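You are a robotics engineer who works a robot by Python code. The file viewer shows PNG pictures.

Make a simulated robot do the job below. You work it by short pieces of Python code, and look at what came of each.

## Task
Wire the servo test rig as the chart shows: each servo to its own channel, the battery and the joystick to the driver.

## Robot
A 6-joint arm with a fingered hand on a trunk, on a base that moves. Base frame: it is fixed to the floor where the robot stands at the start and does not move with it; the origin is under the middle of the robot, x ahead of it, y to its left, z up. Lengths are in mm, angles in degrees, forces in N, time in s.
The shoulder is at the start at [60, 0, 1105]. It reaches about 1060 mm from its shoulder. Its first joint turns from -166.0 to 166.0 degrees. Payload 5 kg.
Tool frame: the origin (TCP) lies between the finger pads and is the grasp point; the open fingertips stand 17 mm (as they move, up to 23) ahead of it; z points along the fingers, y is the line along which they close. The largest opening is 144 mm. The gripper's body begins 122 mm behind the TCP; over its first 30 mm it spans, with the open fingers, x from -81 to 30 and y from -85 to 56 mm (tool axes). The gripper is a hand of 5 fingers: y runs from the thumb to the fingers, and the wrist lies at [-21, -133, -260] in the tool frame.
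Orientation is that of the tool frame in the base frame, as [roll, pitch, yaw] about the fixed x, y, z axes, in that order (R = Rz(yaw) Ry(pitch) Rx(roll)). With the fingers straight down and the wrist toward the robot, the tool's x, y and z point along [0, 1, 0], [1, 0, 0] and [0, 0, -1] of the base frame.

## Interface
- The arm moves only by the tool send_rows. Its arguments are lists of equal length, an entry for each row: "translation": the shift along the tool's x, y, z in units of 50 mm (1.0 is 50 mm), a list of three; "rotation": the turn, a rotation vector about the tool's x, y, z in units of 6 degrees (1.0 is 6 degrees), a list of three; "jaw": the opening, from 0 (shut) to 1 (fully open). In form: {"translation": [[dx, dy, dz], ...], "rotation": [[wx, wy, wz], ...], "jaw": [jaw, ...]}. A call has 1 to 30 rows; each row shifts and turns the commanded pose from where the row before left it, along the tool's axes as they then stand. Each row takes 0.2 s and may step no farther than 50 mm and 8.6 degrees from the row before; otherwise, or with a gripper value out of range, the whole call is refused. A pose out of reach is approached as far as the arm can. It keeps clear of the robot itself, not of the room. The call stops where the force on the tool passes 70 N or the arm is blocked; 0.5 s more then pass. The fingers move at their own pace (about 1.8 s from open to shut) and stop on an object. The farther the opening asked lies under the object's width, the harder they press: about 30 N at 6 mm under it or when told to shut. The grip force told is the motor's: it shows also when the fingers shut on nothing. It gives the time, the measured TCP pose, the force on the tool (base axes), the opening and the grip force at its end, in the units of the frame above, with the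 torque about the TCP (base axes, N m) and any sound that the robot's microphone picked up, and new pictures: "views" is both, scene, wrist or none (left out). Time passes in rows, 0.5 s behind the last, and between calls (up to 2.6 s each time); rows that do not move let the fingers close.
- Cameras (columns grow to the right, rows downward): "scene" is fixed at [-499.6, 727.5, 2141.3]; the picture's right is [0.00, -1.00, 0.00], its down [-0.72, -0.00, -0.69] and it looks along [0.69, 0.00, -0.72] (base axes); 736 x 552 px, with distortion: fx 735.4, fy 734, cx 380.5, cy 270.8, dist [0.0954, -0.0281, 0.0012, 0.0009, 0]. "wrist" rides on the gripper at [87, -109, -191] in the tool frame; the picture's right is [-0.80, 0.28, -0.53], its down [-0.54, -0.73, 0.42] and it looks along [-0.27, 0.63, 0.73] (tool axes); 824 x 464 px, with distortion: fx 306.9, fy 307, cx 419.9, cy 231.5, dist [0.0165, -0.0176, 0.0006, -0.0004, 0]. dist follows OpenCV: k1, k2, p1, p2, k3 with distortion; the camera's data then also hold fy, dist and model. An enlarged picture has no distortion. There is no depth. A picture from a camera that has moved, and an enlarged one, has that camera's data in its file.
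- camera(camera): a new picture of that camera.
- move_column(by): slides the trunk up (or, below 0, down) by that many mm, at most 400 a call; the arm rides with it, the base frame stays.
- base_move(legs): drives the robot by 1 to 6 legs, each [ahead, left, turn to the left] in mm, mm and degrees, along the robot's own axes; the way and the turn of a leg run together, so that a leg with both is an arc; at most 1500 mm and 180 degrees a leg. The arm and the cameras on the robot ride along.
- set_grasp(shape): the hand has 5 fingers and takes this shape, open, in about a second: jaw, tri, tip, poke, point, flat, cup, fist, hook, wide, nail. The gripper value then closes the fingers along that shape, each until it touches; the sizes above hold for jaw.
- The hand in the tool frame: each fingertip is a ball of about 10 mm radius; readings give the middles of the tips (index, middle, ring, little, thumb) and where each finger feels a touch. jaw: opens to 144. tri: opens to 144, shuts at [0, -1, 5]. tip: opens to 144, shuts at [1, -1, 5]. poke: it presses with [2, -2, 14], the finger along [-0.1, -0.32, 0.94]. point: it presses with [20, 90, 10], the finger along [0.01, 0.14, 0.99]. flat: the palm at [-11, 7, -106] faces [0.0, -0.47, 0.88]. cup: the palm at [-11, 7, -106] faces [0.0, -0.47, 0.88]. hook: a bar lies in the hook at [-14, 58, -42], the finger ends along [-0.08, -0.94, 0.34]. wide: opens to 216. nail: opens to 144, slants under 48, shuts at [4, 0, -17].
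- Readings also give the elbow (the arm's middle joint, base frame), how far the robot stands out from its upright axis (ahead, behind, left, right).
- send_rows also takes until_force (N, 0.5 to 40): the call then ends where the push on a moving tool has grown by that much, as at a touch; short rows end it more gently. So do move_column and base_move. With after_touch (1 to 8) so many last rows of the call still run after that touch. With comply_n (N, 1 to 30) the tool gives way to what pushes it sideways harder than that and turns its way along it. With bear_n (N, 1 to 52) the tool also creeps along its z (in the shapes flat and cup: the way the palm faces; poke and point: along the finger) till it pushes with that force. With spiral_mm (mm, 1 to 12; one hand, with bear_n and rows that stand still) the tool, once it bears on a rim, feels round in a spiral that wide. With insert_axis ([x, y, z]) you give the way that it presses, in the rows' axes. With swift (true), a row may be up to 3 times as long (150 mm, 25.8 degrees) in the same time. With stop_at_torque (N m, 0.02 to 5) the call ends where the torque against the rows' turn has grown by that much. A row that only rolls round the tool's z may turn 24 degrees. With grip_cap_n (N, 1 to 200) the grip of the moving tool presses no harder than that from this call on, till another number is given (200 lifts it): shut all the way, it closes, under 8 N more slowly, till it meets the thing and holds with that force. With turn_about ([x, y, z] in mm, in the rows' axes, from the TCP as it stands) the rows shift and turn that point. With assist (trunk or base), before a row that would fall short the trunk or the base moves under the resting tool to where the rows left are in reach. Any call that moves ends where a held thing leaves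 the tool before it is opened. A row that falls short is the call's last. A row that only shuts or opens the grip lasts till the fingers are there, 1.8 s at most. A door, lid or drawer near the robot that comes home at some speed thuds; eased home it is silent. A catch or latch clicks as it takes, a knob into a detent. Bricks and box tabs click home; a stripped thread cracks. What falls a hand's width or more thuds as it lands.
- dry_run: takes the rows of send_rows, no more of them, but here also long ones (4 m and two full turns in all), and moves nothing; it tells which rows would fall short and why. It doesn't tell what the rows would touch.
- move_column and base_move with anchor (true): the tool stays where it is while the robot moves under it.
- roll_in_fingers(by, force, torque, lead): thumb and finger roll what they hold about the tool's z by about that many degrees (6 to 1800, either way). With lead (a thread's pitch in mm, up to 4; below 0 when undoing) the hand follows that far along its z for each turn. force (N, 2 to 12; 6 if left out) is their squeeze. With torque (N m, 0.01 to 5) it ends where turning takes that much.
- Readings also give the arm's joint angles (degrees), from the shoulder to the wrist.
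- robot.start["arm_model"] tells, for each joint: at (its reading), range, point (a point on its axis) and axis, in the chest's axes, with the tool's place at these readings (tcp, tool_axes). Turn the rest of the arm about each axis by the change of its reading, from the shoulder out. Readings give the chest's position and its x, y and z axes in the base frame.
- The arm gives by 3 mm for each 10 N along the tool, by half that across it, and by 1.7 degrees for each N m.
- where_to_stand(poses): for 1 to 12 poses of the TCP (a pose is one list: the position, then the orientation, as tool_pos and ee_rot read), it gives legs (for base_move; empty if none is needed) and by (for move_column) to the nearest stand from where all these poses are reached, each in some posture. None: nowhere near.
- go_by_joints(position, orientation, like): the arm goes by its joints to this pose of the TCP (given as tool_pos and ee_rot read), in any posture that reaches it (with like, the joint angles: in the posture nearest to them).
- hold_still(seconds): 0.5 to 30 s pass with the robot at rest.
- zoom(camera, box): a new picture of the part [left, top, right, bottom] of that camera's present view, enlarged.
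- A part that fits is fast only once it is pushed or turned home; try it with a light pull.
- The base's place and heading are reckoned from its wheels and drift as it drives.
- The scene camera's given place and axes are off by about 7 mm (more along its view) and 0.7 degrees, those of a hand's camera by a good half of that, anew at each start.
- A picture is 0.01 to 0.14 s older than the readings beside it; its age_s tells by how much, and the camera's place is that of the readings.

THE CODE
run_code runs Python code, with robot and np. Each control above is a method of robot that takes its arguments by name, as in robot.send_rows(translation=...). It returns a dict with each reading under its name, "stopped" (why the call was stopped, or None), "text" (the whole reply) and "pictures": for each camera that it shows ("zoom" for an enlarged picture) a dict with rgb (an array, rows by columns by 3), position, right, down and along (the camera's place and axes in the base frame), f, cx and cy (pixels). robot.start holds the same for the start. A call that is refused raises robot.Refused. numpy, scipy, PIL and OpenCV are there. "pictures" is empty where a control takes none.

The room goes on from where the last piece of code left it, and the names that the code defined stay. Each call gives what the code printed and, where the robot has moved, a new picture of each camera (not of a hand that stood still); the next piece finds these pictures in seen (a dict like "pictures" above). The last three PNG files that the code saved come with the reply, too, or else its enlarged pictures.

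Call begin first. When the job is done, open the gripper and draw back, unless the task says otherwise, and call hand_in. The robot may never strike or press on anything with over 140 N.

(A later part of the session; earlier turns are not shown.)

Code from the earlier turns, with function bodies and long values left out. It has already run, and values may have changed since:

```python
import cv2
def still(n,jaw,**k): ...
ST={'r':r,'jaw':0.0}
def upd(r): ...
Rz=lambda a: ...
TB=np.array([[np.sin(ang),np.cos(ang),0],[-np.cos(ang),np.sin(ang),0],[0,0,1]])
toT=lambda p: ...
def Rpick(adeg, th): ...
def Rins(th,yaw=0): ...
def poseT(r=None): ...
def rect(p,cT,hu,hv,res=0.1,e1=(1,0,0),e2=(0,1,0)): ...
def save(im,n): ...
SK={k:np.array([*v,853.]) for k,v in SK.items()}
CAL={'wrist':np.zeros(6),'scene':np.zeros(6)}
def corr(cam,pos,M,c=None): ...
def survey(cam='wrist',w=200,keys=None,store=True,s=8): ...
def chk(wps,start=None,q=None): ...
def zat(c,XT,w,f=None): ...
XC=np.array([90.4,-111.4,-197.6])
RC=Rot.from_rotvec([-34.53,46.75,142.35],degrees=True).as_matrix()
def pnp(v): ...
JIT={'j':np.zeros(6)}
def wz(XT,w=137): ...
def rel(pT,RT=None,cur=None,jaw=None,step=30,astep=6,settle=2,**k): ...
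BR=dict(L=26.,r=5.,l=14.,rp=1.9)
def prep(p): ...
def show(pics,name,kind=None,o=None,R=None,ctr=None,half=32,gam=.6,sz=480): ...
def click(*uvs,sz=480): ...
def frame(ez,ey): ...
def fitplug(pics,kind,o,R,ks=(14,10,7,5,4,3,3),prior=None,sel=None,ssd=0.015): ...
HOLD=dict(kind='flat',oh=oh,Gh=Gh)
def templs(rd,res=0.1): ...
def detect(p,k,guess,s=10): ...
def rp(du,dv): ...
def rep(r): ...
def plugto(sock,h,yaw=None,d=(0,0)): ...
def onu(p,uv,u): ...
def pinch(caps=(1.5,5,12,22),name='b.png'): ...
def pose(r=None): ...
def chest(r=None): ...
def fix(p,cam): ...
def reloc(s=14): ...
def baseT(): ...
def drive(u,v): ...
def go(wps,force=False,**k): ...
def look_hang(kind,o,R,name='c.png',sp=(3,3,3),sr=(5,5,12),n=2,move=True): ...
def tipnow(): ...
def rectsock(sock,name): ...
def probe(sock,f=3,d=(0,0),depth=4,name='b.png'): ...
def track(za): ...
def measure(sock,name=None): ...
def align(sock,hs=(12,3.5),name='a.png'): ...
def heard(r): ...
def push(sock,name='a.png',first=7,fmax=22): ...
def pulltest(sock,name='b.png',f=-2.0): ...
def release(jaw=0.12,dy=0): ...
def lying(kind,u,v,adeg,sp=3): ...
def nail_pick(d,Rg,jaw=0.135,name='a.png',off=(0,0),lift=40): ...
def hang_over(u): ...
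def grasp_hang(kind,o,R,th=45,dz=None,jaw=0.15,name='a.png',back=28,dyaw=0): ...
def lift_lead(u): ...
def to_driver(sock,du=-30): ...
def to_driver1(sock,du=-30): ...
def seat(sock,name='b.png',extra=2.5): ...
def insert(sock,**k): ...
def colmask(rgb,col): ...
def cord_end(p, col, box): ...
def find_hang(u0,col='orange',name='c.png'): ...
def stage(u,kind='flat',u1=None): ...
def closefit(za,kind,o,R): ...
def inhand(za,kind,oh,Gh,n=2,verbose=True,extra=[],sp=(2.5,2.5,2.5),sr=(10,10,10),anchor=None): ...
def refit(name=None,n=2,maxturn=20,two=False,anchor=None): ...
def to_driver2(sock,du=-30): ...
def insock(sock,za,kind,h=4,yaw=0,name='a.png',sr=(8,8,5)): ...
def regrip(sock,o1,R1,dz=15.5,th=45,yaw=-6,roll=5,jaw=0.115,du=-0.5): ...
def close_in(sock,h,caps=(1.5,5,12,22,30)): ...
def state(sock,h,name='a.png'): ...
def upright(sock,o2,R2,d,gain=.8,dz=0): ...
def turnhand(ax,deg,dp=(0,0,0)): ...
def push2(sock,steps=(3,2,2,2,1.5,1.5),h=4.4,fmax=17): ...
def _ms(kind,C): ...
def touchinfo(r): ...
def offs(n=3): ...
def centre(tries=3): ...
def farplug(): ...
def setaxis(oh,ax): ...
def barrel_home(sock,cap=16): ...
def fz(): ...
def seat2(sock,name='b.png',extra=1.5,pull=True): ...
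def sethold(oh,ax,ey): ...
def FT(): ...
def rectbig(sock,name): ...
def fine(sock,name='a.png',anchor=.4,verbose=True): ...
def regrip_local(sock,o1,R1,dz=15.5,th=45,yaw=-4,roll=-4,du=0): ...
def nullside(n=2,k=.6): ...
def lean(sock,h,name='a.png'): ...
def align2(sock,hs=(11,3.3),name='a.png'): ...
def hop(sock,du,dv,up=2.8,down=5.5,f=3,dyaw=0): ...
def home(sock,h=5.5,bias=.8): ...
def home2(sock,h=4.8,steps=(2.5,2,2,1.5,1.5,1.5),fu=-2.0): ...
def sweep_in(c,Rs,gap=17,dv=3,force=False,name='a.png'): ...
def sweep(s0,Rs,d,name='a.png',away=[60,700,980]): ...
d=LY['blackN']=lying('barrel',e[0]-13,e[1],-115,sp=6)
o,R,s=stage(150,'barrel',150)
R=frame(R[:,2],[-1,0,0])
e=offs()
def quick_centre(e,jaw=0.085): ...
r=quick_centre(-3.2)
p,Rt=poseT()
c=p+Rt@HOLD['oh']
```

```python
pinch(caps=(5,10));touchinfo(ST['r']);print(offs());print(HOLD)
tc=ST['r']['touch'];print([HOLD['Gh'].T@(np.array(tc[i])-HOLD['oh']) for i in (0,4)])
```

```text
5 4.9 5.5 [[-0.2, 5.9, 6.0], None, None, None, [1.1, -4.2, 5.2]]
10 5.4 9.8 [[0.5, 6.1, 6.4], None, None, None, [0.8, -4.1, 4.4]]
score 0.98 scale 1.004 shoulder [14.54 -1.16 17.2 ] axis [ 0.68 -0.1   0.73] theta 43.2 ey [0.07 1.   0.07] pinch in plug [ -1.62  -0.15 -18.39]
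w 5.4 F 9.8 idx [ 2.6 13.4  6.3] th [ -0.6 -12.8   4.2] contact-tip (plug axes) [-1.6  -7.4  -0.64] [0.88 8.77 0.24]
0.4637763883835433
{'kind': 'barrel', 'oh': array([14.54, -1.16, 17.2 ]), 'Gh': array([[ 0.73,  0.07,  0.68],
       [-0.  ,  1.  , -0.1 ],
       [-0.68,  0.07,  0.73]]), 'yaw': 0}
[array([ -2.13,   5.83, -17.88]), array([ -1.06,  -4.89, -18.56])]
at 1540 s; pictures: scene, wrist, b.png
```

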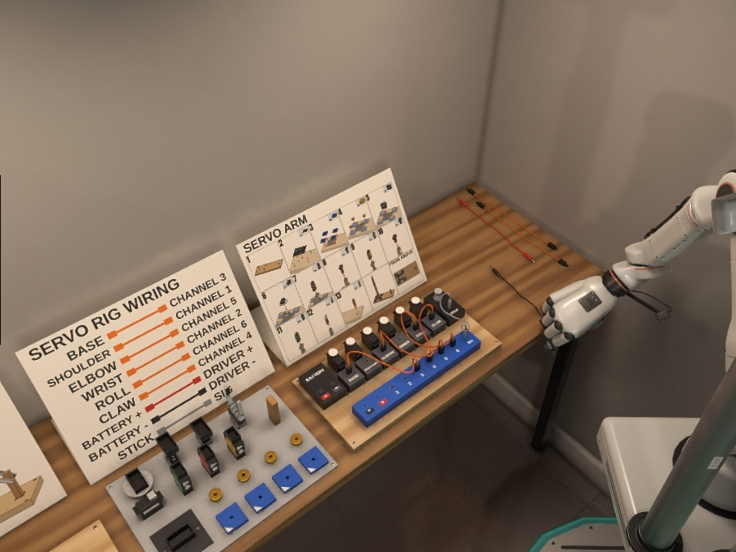

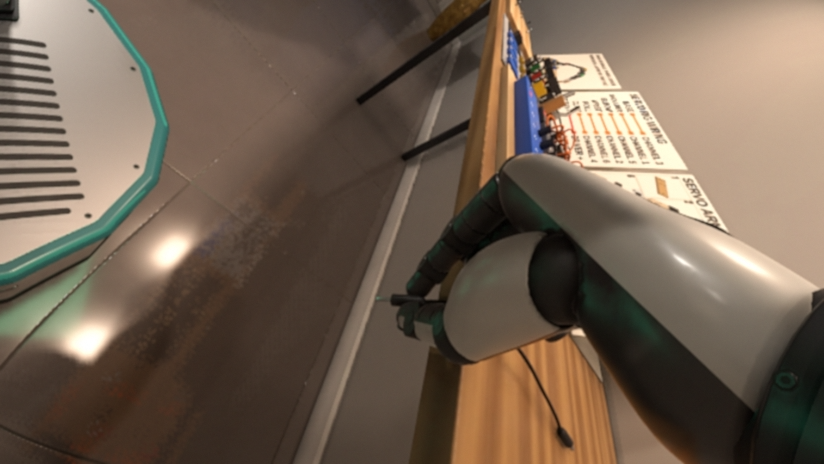

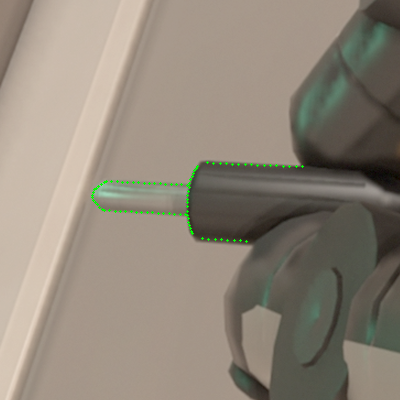

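```python
BR.update(r=4.6,l=14.3,L=22.,rp=1.8,Lt=27.6)
HOLD['yaw']=0;u=143
go([([u,652,830],Rins(22)),([u,690,930],Rins(25)),([u,770,1040],Rins(25)),([u,830,1130],Rins(25)),([u-30,780,1165],Rins(25))],step=14,astep=3,settle=0);touchinfo(ST['r'])
drive(-150,50);reloc();refit('b.png',anchor=2);touchinfo(ST['r']);print(offs())
print(chk([([-320,610,1155],Rins(20)),([-365,600,1150],Rins(20)),([-365,600,1020],Rins(15)),plugto('D-',0)]))
```

```text
w 5.5 F 9.5 idx [ 2.6 13.4  6.3] th [  1.2 -13.4   3.6] contact-tip (plug axes) [-1.16 -7.06 -0.26] [-0.84  9.98 -0.68]
base [-157.25   48.94] None
6 offset [-0.88 -1.8 ] sd [0.04 0.  ]
reloc [1.92 0.34 0.  ] inliers 6 of 6
score 1.00 scale 1.003 shoulder [14.69 -1.13 17.42] axis [ 0.69 -0.06  0.72] theta 43.8 ey [0.04 1.   0.05] pinch in plug [ -1.02   0.08 -18.57]
  turned 2.1 since last sockets 6
w 4.9 F 10.0 idx [ 2.6 13.4  6.3] th [  1.2 -13.4   3.6] contact-tip (plug axes) [-0.88 -8.47 -0.86] [-0.13  8.92  0.  ]
-0.8380842978105568
{'ok': True, 'margin': 35, 'jump': 9, 'err': np.float64(0.0), 'umax': 68, 'q6min': 38, 'q': array([-48.,  31.,   0., 109., -64., -40.,   2.])}
at 1556 s; pictures: scene, wrist, b.png
```

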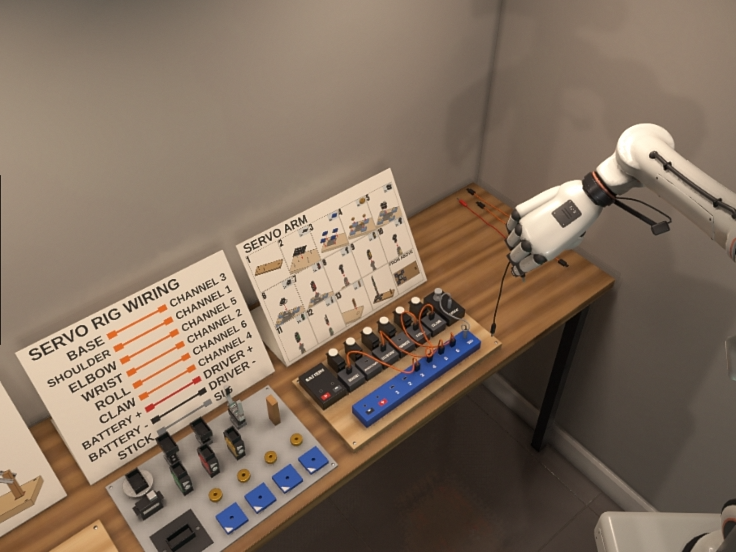

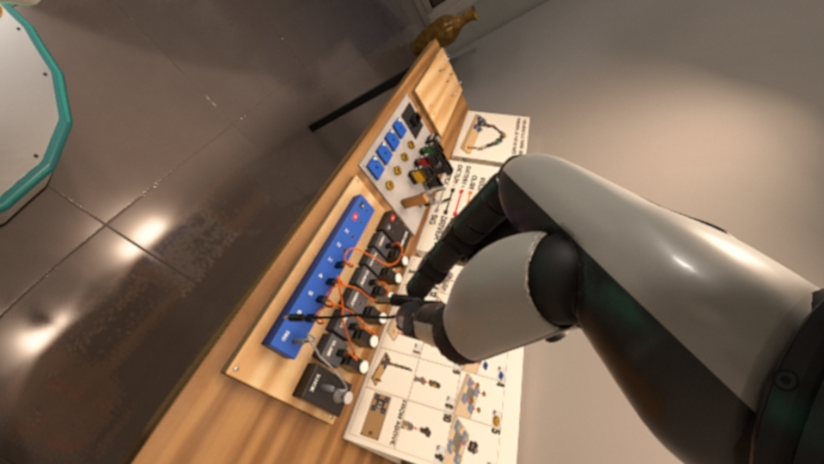

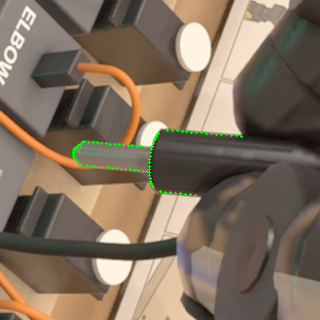

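```python
print({k:np.round(v,1).tolist() for k,v in SK.items()})
ims=[]
for uc in (-330,-210,-90):
    z=zat('scene',np.array([uc,805,865.5]),105);ims.append(rect(z,[uc,805,865.5],60,85,.25)[:,:480])
save(np.hstack(ims),'a.png')
```

```text
{'B+': [-389.9, 850.4, 865.5], 'B-': [-360.0, 850.4, 865.5], 'BASE': [-316.2, 850.6, 865.5], 'SHOULDER': [-268.4, 850.7, 865.5], 'ELBOW': [-220.6, 850.9, 865.5], 'WRIST': [-172.8, 851.1, 865.5], 'ROLL': [-124.9, 851.2, 865.5], 'CLAW': [-77.1, 851.4, 865.5], 'STICK': [-21.2, 851.4, 865.5], 'D-': [-341.9, 763.8, 865.5], 'D+': [-308.1, 763.9, 865.5], '1': [-268.2, 764.1, 865.5], '2': [-233.3, 764.2, 865.5], '3': [-198.4, 764.3, 865.5], '4': [-163.6, 764.4, 865.5], '5': [-128.7, 764.5, 865.5], '6': [-93.8, 764.6, 865.5], 'SIG': [-54.9, 764.6, 865.5]}
at 1556 s; pictures: a.png
```

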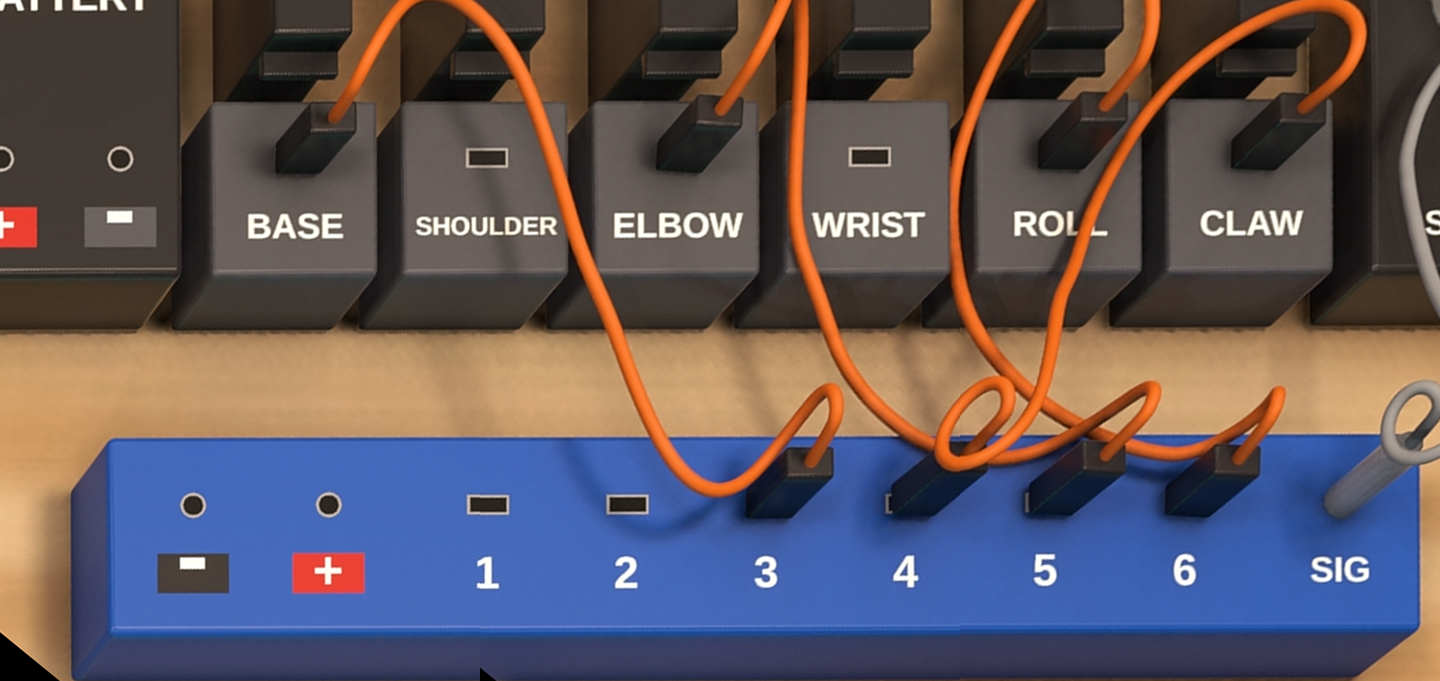

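```python
LT={}
for k in ['B+','B-','BASE','SHOULDER','ELBOW','WRIST','ROLL','CLAW','STICK','D-','D+','1','2','3','4','5','6','SIG']:
    g=SK[k]+[0,-17,0]
    if k in('B-','D-'): g=g+[0,1.5,0]
    if k=='ROLL': g=g+[-4,0,0]
    z=zat('scene',g,60);LT['L'+k]=(g,np.ascontiguousarray(rect(z,g,7,4.5,.1)[...,1].astype(np.float32)))
for k,(g,t) in LT.items(): SK[k]=g
FILLED={'ROLL','6','ELBOW','5','4','CLAW','SIG','STICK','3','BASE'}
_detect=detect
def detect(p,k,guess,s=10):
    if k in FILLED: return np.array(guess),0.
    if k not in LT: return _detect(p,k,guess,s)
    im=np.ascontiguousarray(rect(p,guess,7+s,4.5+s,0.1)[...,1].astype(np.float32))
    _,m,_,(x,y)=cv2.minMaxLoc(cv2.matchTemplate(im,LT[k][1],cv2.TM_CCOEFF_NORMED))
    return np.array(guess)+[x*.1-s,s-y*.1,0],m-.08
save(np.vstack([np.hstack([t for g,t in list(LT.values())[i:i+9]]) for i in (0,9)]).astype(np.uint8),'a.png')
v=survey(store=False,s=6,w=240)
for k,o_ in v['obs'].items(): print(k,np.round(o_[2][:2]-SK[k][:2],2),round(o_[1],2))
```

```text
22 offset [ 0.15 -0.06] sd [0.12 0.11]
B+ [0.1 0. ] 0.84
B- [ 0.1 -0.1] 0.85
WRIST [ 0.  -0.2] 0.87
D- [ 0.1 -0.2] 0.91
D+ [ 0.  -0.1] 0.91
1 [ 0.  -0.1] 0.88
LB+ [ 0.4 -0.1] 0.77
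LB- [0.3 0.1] 0.86
LBASE [0.3 0.1] 0.73
LELBOW [0.1 0. ] 0.77
LWRIST [0.1 0. ] 0.78
LCLAW [ 0.1 -0.2] 0.83
LSTICK [ 0.1 -0.2] 0.83
LD- [0.3 0.1] 0.85
LD+ [0.3 0. ] 0.82
L1 [0.3 0. ] 0.83
L2 [0.2 0. ] 0.83
L3 [0.2 0.1] 0.84
L4 [ 0.1 -0.1] 0.85
L5 [ 0.1 -0.1] 0.86
L6 [-0.1 -0.3] 0.7
LSIG [ 0.1 -0.1] 0.86
at 1556 s; pictures: a.png
```

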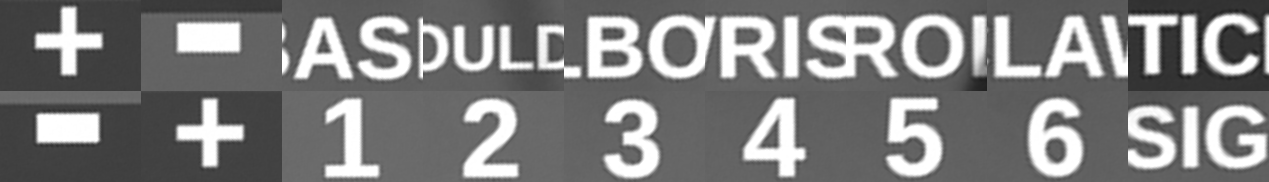

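```python
u=-362;HOLD['yaw']=0
go([([-300,630,1160],Rins(20)),([u,605,1150],Rins(20)),([u,600,1020],Rins(15))],step=20,astep=3,settle=0);upd(still(1,0));touchinfo(ST['r'])
try: refit('b.png',two=True)
except RuntimeError as e: print(e);refit('b.png',anchor=1)
pt,Rt=plugto('D-',22)
go([([u,615,960],Rins(20)),([u,680,948],Rins(30)),(pt+[-10,-20,8],Rt),(pt,Rt)],step=10,astep=3,settle=0,until_force=4);upd(still(2,0));touchinfo(ST['r'])
measure('D-','c.png')
v=survey(store=False,s=6,w=240);j=pnp(v)
c=SK['D-']+[0,0,12];show([zat('scene',c,110),wz(c,240)],'a.png',ctr=c,half=60,sz=500)
for k,o_ in v['obs'].items(): print(k,np.round(o_[2][:2]-SK[k][:2],2),round(o_[1],2))
```

```text
w 4.5 F 10.3 idx [ 2.6 13.4  6.3] th [ -0.7 -13.7   4. ] contact-tip (plug axes) [-1.23 -8.18 -0.94] [ 0.65 10.03  0.13]
score 0.99 scale 1.005 shoulder [14.84 -1.23 17.86] axis [ 0.72 -0.09  0.69] theta 45.9 ey [0.07 1.   0.07] pinch in plug [ -0.42  -0.18 -19.28]
  turned 2.7 since last sockets 9
w 3.7 F 10.2 idx [ 2.6 13.4  6.3] th [ -0.7 -13.7   4. ] contact-tip (plug axes) [-0.76 -8.97 -0.37] [ 0.75 10.2   0.54]
  track score 0.99 shift [-0.1   0.03 -0.07] turn 0.5
  n 13 tip-socket [ 1.27  0.58 21.76] axis [ 0.01  0.   -1.  ] twist 0.5
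13 offset [-0.38 -4.45] sd [0.61 0.54]
B- [ 0.1 -5. ] 0.91
SHOULDER [-1.  -5.2] 0.82
D- [-0.2 -4. ] 0.97
D+ [-0.6 -3.9] 0.97
1 [-1.1 -4.1] 0.92
LB+ [ 0.8 -4.9] 0.79
LB- [ 0.4 -4.8] 0.88
LBASE [-0.2 -5. ] 0.83
LSHOULDER [-0.7 -5.2] 0.85
LD- [ 0.1 -3.8] 0.89
LD+ [-0.3 -3.8] 0.89
L1 [-0.9 -4. ] 0.91
L2 [-1.4 -4.1] 0.91
at 1576 s; pictures: scene, wrist, b.png, c.png, a.png
```

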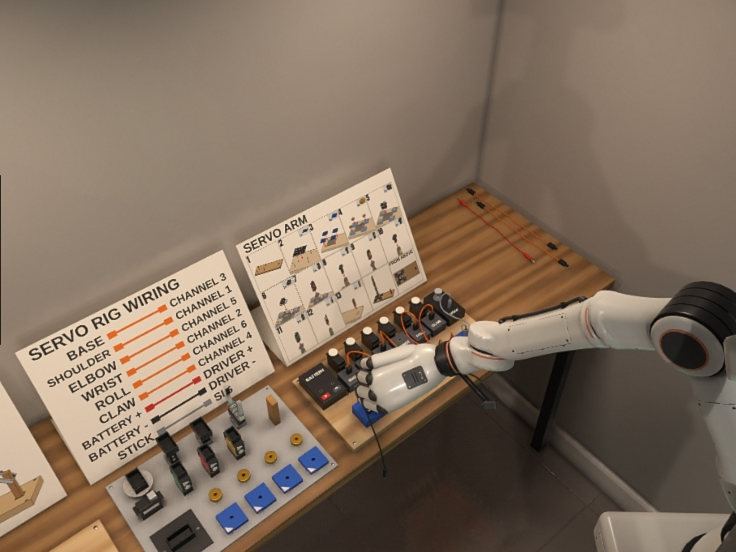

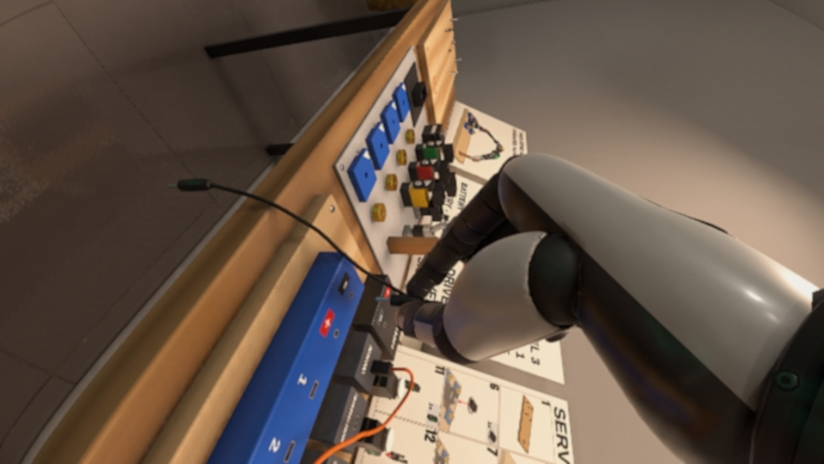

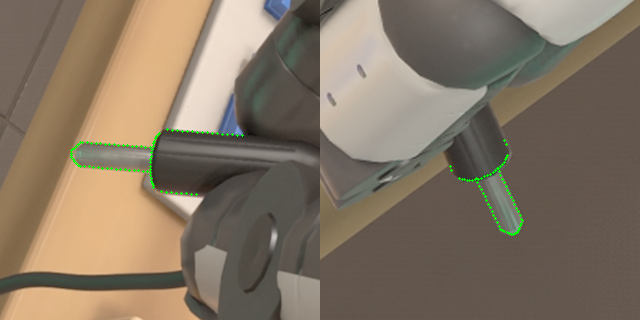

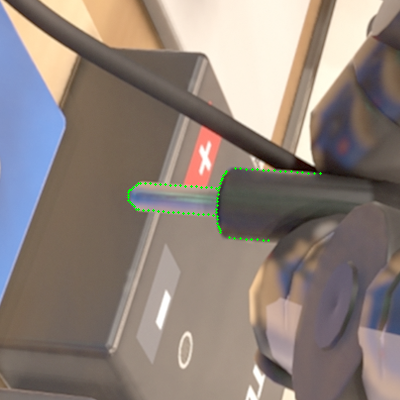

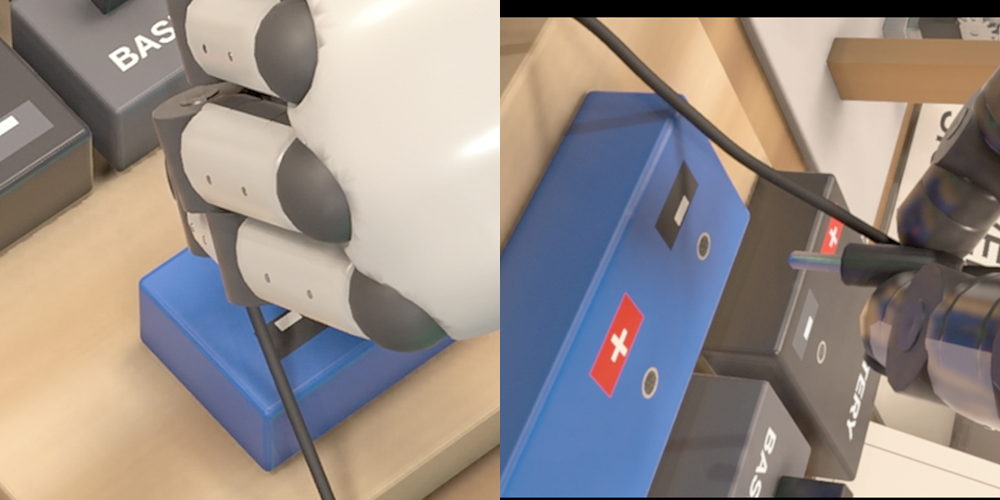

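```python
def locate(verbose=False):
    import io,contextlib
    with contextlib.redirect_stdout(io.StringIO()):
        v=survey(store=False,s=9,w=240)
    j=pnp(v) if len(v['obs'])>=2 else np.zeros(6)
    JIT['j']=j;JIT['n']=len(v['obs'])
    pos,M=corr('wrist',*v['pose'],CAL['wrist']+j);R=M@RC.T
    p,R=toT(pos-R@XC),TB.T@R
    if len(v['obs'])<2: p=(p+poseT()[0])/2
    ST['cur']=(p,R)
    if verbose: print('locate',len(v['obs']),p,'reading',poseT()[0])
    return p,R
align('D-',hs=(10,3.5),name='b.png');probe('D-',f=2.5,depth=5,name='a.png')
```

```text
track score 1.00 shift [-0.02  0.01 -0.03] turn 0.2
  n 11 tip-socket [-0.07 -0.71 10.19] axis [ 0.    0.01 -1.  ] twist 0.0
  track score 1.00 shift [-0.02  0.01 -0.03] turn 0.3
  n 9 tip-socket [-0.45  0.48  4.16] axis [-0.01  0.   -1.  ] twist -0.0
{'contact_force': [-0.3, 0.8, 1.4], 'touch': [[1.1, 5.8, 6.1], None, None, None, [1.0, -4.6, 3.8]], 'width': 3.7, 'gripper_force': 9.6} [] None
tip by hand pose [ 0.06  0.08 -4.06] 8
at 1581 s; pictures: scene, wrist, b.png, a.png
```

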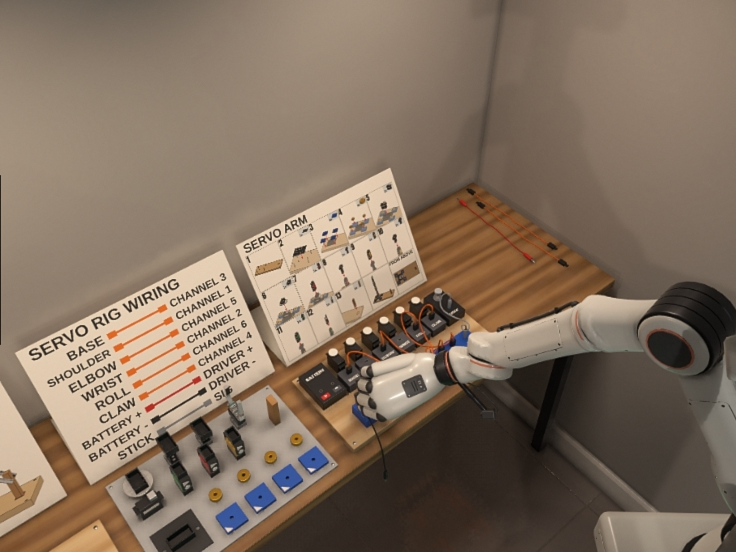

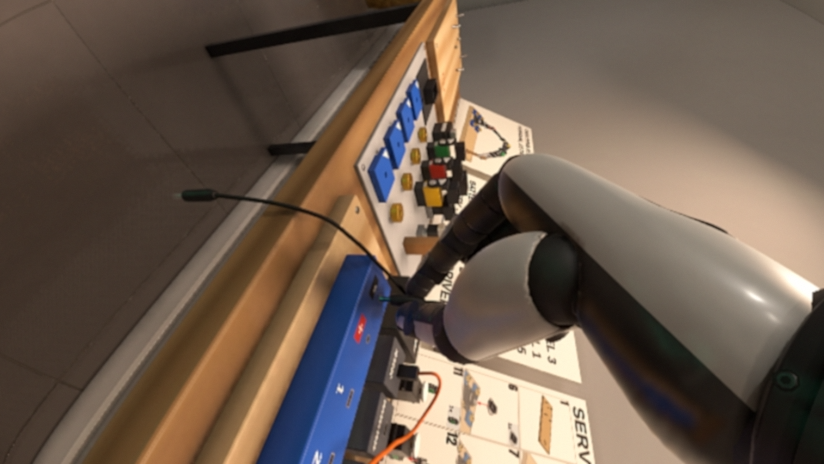

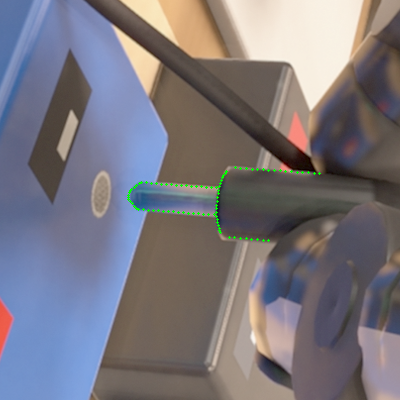

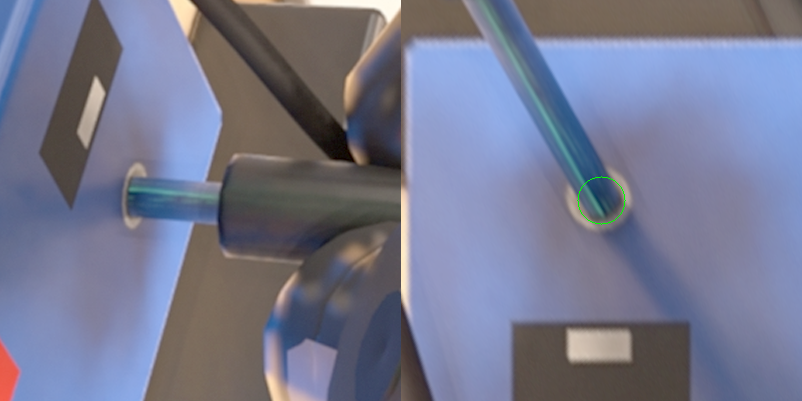

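```python
ok=barrel_home('D-');print(ok)
```

```text
{'contact_force': [-0.5, -0.1, 3.1], 'touch': [[1.2, 5.0, 5.9], None, None, None, [1.0, -4.1, 3.9]], 'width': 3.7, 'gripper_force': 10.1} [] None
w 3.7 F 15.9 idx [ 0.9 12.9  6.1] th [ -0.1 -11.5   3.5] contact-tip (plug axes) [ 0.09 -6.64  0.99] [-0.1   7.92 -0.12]
push 3 [-1.5, 0.3, 5.3] [] [[1.4, 5.5, 6.6], None, None, None, [0.5, -3.9, 4.4]]
push 5 [-0.1, 0.1, 7.3] [] [[0.6, 5.8, 5.9], None, None, None, [-0.5, -4.2, 4.0]]
push 7 [-0.8, -0.5, 6.2] [] [[1.6, 6.4, 6.3], None, None, None, [0.1, -3.8, 4.0]]
push 8.5 [-1.6, 0.6, 5.9] ['heard: snap'] [[0.8, 6.3, 6.0], None, None, None, [0.4, -3.0, 4.3]]
tip by hand pose [ -0.04   0.06 -16.14]
w 3.8 F 16.2 idx [ 0.9 12.9  6.1] th [ -1.3 -12.3   4.3] contact-tip (plug axes) [ 0.02 -6.58  0.49] [1.16 9.38 0.31]
True
at 1588 s; pictures: scene, wrist, b.png
```

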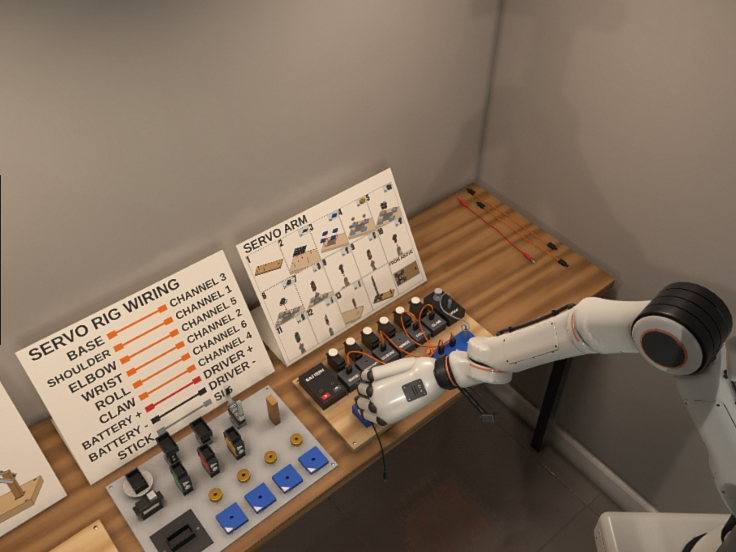

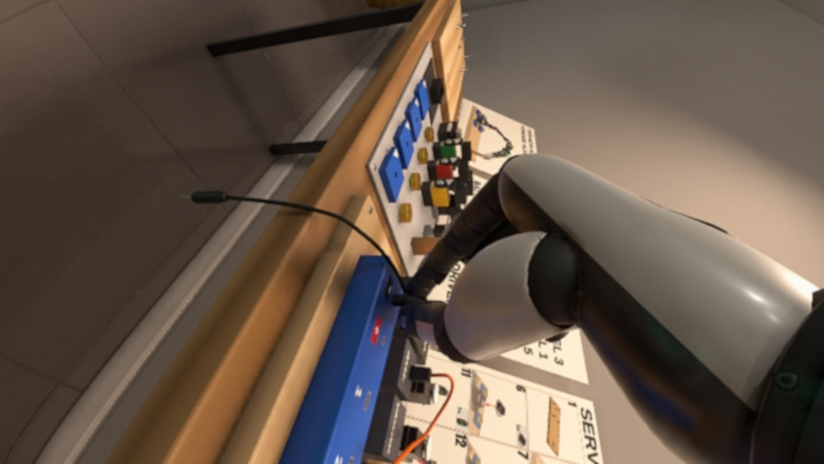

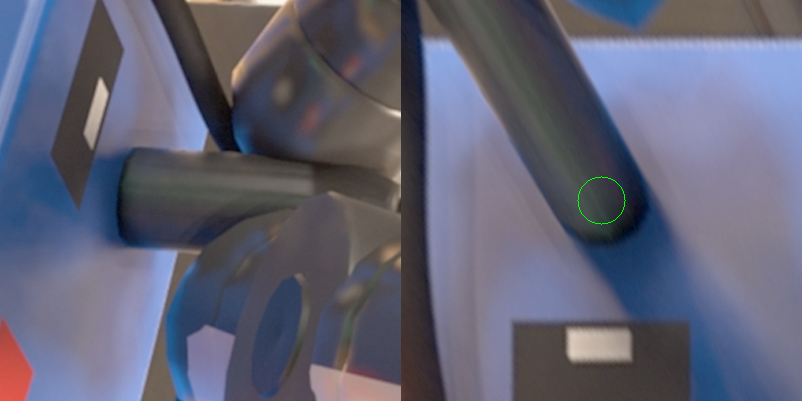

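```python
seat2('D-');release(jaw=0.12,dy=0.5);FILLED.add('D-')
def view_hang(u0):
    go([([u0+20,640,950],Rins(35))],step=15,astep=4,settle=0)
    go([([u0+30,600,900],Rins(30)),([u0+35,600,805],Rins(40))],step=20,astep=5,jaw=0.15);upd(robot.hold_still(seconds=1));JIT['j']=np.zeros(6)
    c=np.array([u0,668,735.]);za=wz(c,260);zb=zat('scene',c,100);show([za,zb],'a.png',ctr=c,half=60,sz=500)
view_hang(-365)
```

```text
seat [-1.51, -0.37, 8.7]
pull [-1.77, 0.8, -1.65] []
back down [-2.02, -0.6, 5.78] []
{'contact_force': [-0.5, 0.5, -0.9], 'touch': None, 'width': 15.4, 'gripper_force': 0.1} [] None
at 1609 s; pictures: scene, wrist, b.png, a.png
```

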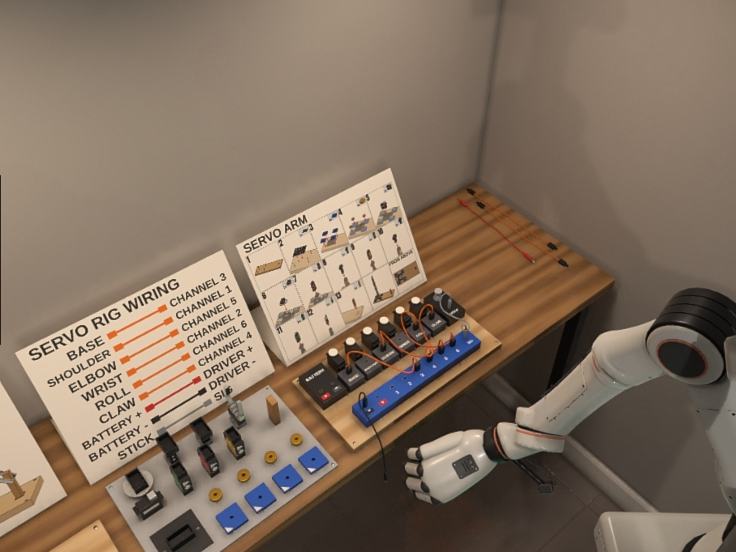

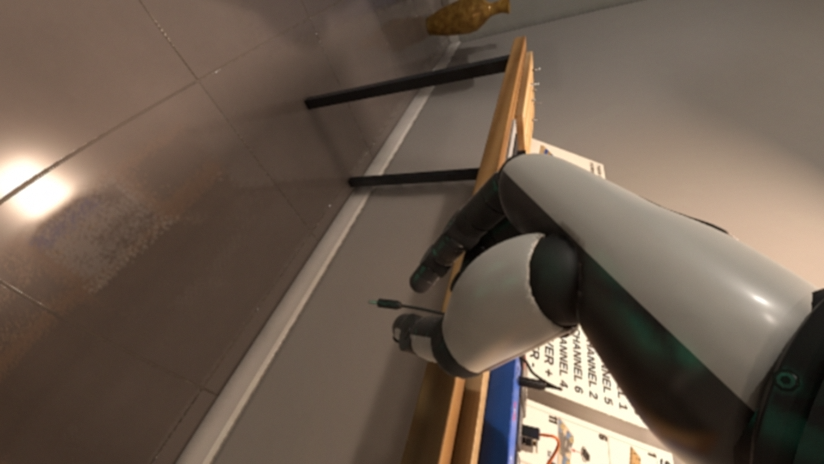

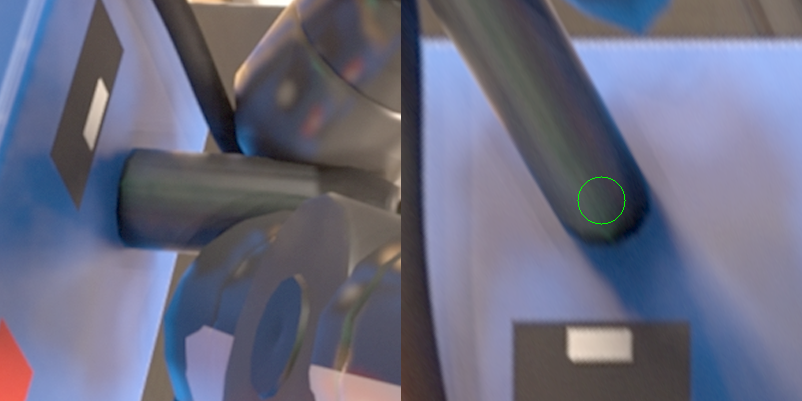

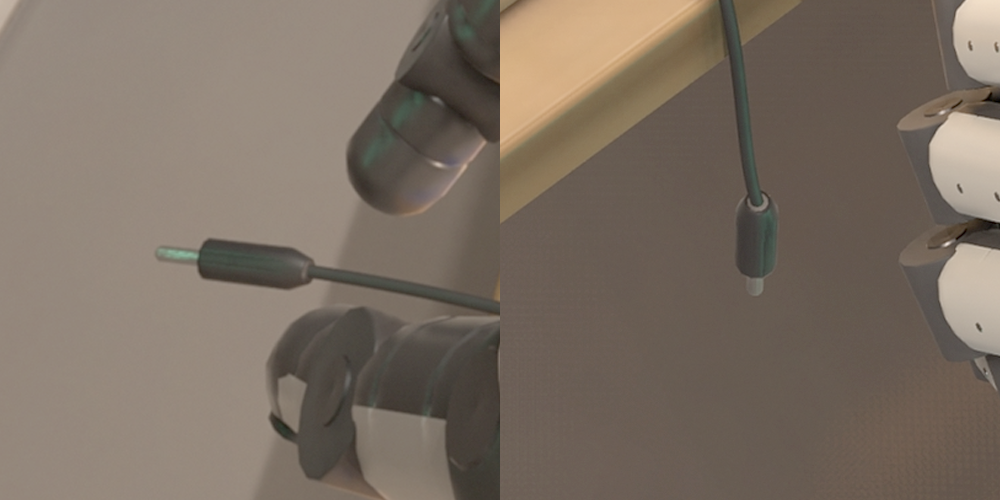

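```python
sh,e1=click((201,258),(756,266),sz=500);print(sh,e1)
o,R,s=look_hang('barrel',sh,frame([0,0,-1],[-1,0,0]),sp=(2,2,2),sr=(6,6,.3),n=2)
pics=[m[0] for m in ST['maps']];o_,R_=fitplug(pics,'barrel',o,R,ks=(3,2,2),ssd=.05);print('scale',ST['S'],o_)
k=ST['S']
if abs(k-1)<.06:
    for key in ('r','l','L','rp','Lt','rt'): BR[key]*=k
    o,R=fitplug(pics,'barrel',o_,R_,ks=(3,2,2),ssd=.003);print(BR,o)
R=frame(R[:,2],Rz(8)@[-1,0,0])
if s>.85:
    grasp_hang('barrel',o,R,th=46,dz=17)
    ST['jaw']=0;upd(still(3,0,grip_cap_n=1.5));e=offs();print('offset',e)
    if abs(e)>1.8: quick_centre(e);e=offs();print('offset',e)
    if abs(e)<2.5: pinch(caps=(5,10));touchinfo(ST['r'])
```

```text
[-362.04  669.08  722.6 ] [0.03, 0.03]
hang [-363.23  668.09  724.08] score 0.88 each [0.99, 0.77] axis [-0. -0. -1.] yaw -3.5
scale 1.0116391094736408 [-363.25  668.11  724.1 ]
{'L': np.float64(22.256060408420097), 'r': np.float64(4.653539903578747), 'l': np.float64(14.466439265473063), 'rp': np.float64(1.8209503970525533), 'Lt': np.float64(27.921239421472485), 'rt': np.float64(2.9337534174735582)} [-363.25  668.12  724.11]
pinch point in plug frame [ -0.1    0.79 -16.73] score 1.00 scale 1.003
offset -1.0741475435268961
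5 4.1 4.8 [[0.4, 3.1, 6.1], None, None, None, [0.2, -7.7, 6.0]]
10 4.0 10.4 [[1.5, 2.4, 3.9], None, None, None, [-0.6, -7.2, 4.4]]
score 1.00 scale 1.003 shoulder [13.83 -3.47 17.08] axis [ 0.72 -0.09  0.69] theta 45.9 ey [0.06 1.   0.06] pinch in plug [  0.05   0.68 -18.42]
w 4.0 F 10.4 idx [2.2 9.9 5.8] th [  0.  -15.4   3.8] contact-tip (plug axes) [ 0.88 -7.63 -1.17] [-0.85  8.17 -0.72]
at 1618 s; pictures: scene, wrist, c.png, a.png, b.png
```

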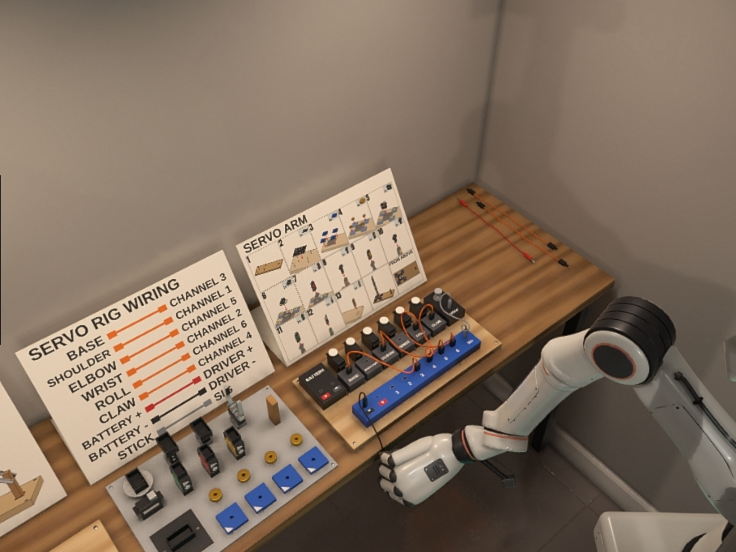

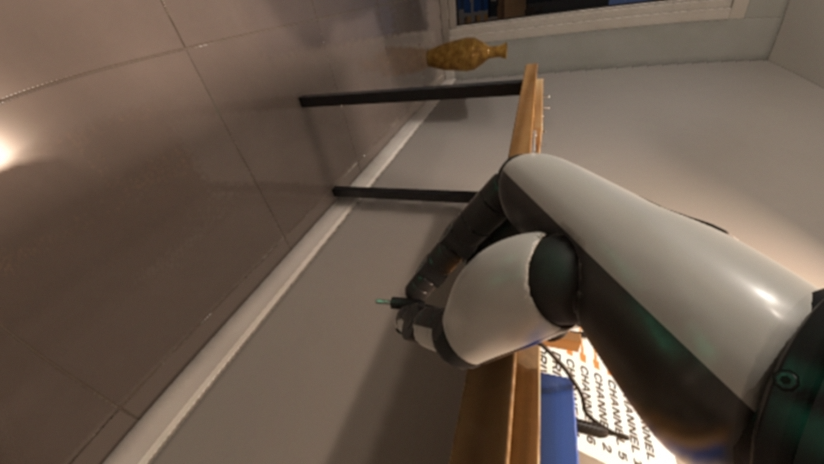

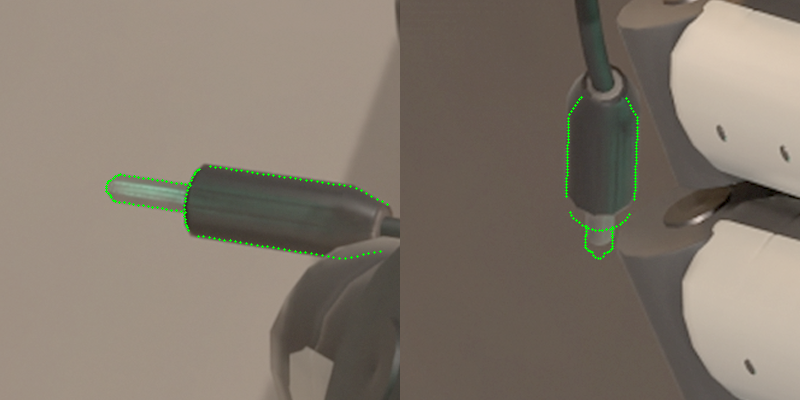

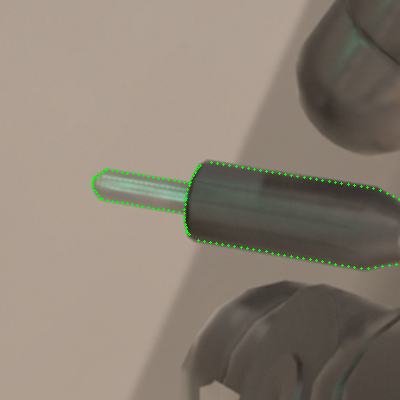

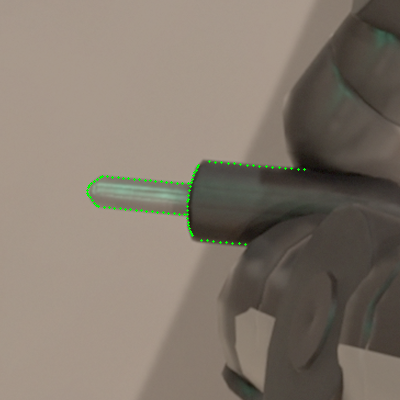

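```python
HOLD['yaw']=-3
for wp in [([-363,642,752],Rins(44,5)),([-365,630,850],Rins(35)),([-365,635,940],Rins(15))]:
    go([wp],step=12,astep=3,settle=1)
touchinfo(ST['r']);refit('b.png',two=True)
pt,Rt=plugto('B-',22);print(pt,pt+Rt@XC)
go([([-375,690,1005],Rins(30)),([-395,770,1030],Rins(38)),([-395,820,985],Rins(44)),(pt+[-10,-8,14],Rt),(pt,Rt)],step=10,astep=3,settle=0,until_force=4);upd(still(2,0));touchinfo(ST['r'])
measure('B-','c.png')
c=SK['B-']+[0,-25,15];show([zat('scene',c,110),wz(c,300)],'a.png',ctr=c,half=80,sz=550)
```

```text
STOP stopped in row 5: the held thing left the tool; the commanded pose is now the measured one
Traceback (most recent call last):
  File "code217", line 3, in <module>
    go([wp],step=12,astep=3,settle=1)
    ~~^^^^^^^^^^^^^^^^^^^^^^^^^^^^^^^
  File "code61", line 8, in go
    if r['stopped']: raise RuntimeError('stopped '+r['stopped'])
                     ^^^^^^^^^^^^^^^^^^^^^^^^^^^^^^^^^^^^^^^^^^^
RuntimeError: stopped stopped in row 5: the held thing left the tool; the commanded pose is now the measured one
at 1623 s; pictures: scene, wrist
```

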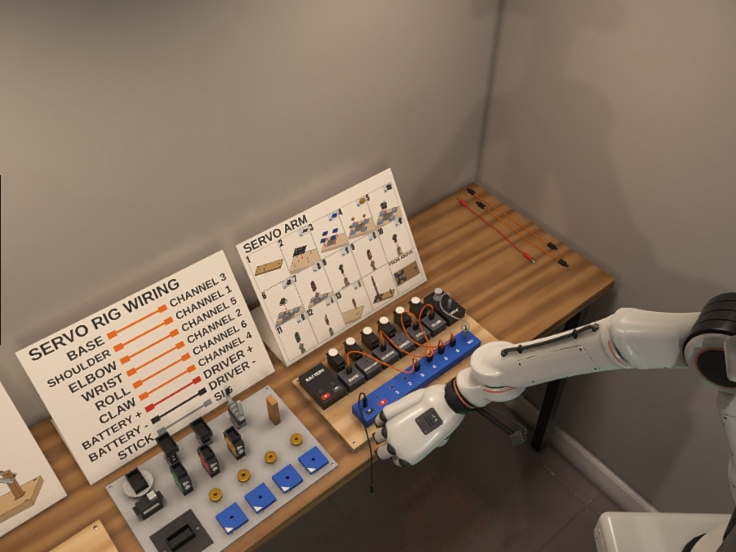

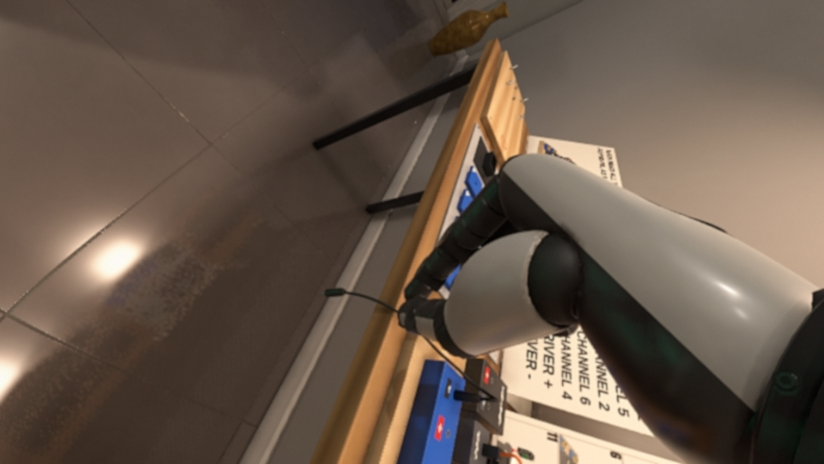

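```python
print(poseT()[0],ST['r']['contact_force'],heard(ST['r']))
ST['jaw']=0.15;upd(still(3,0.15));p,Rt=poseT();rel(p+[10,-25,0],Rt,cur=(p,Rt),step=10,settle=0)
go([([-350,600,805],Rins(40))],step=20,astep=5,jaw=0.15);upd(robot.hold_still(seconds=1.5));JIT['j']=np.zeros(6)
c2=SK['D-']+[0,-20,0];show([zat('scene',c2,110)],'c.png',ctr=c2,half=80,sz=600)
c=np.array([-385,668,735.]);za=wz(c,260);zb=zat('scene',c,100);show([za,zb],'a.png',ctr=c,half=60,sz=500)
```

```text
[-366.32  632.5   887.9 ] [-0.8, 0.4, 1.0] []
at 1631 s; pictures: scene, wrist, c.png, a.png
```

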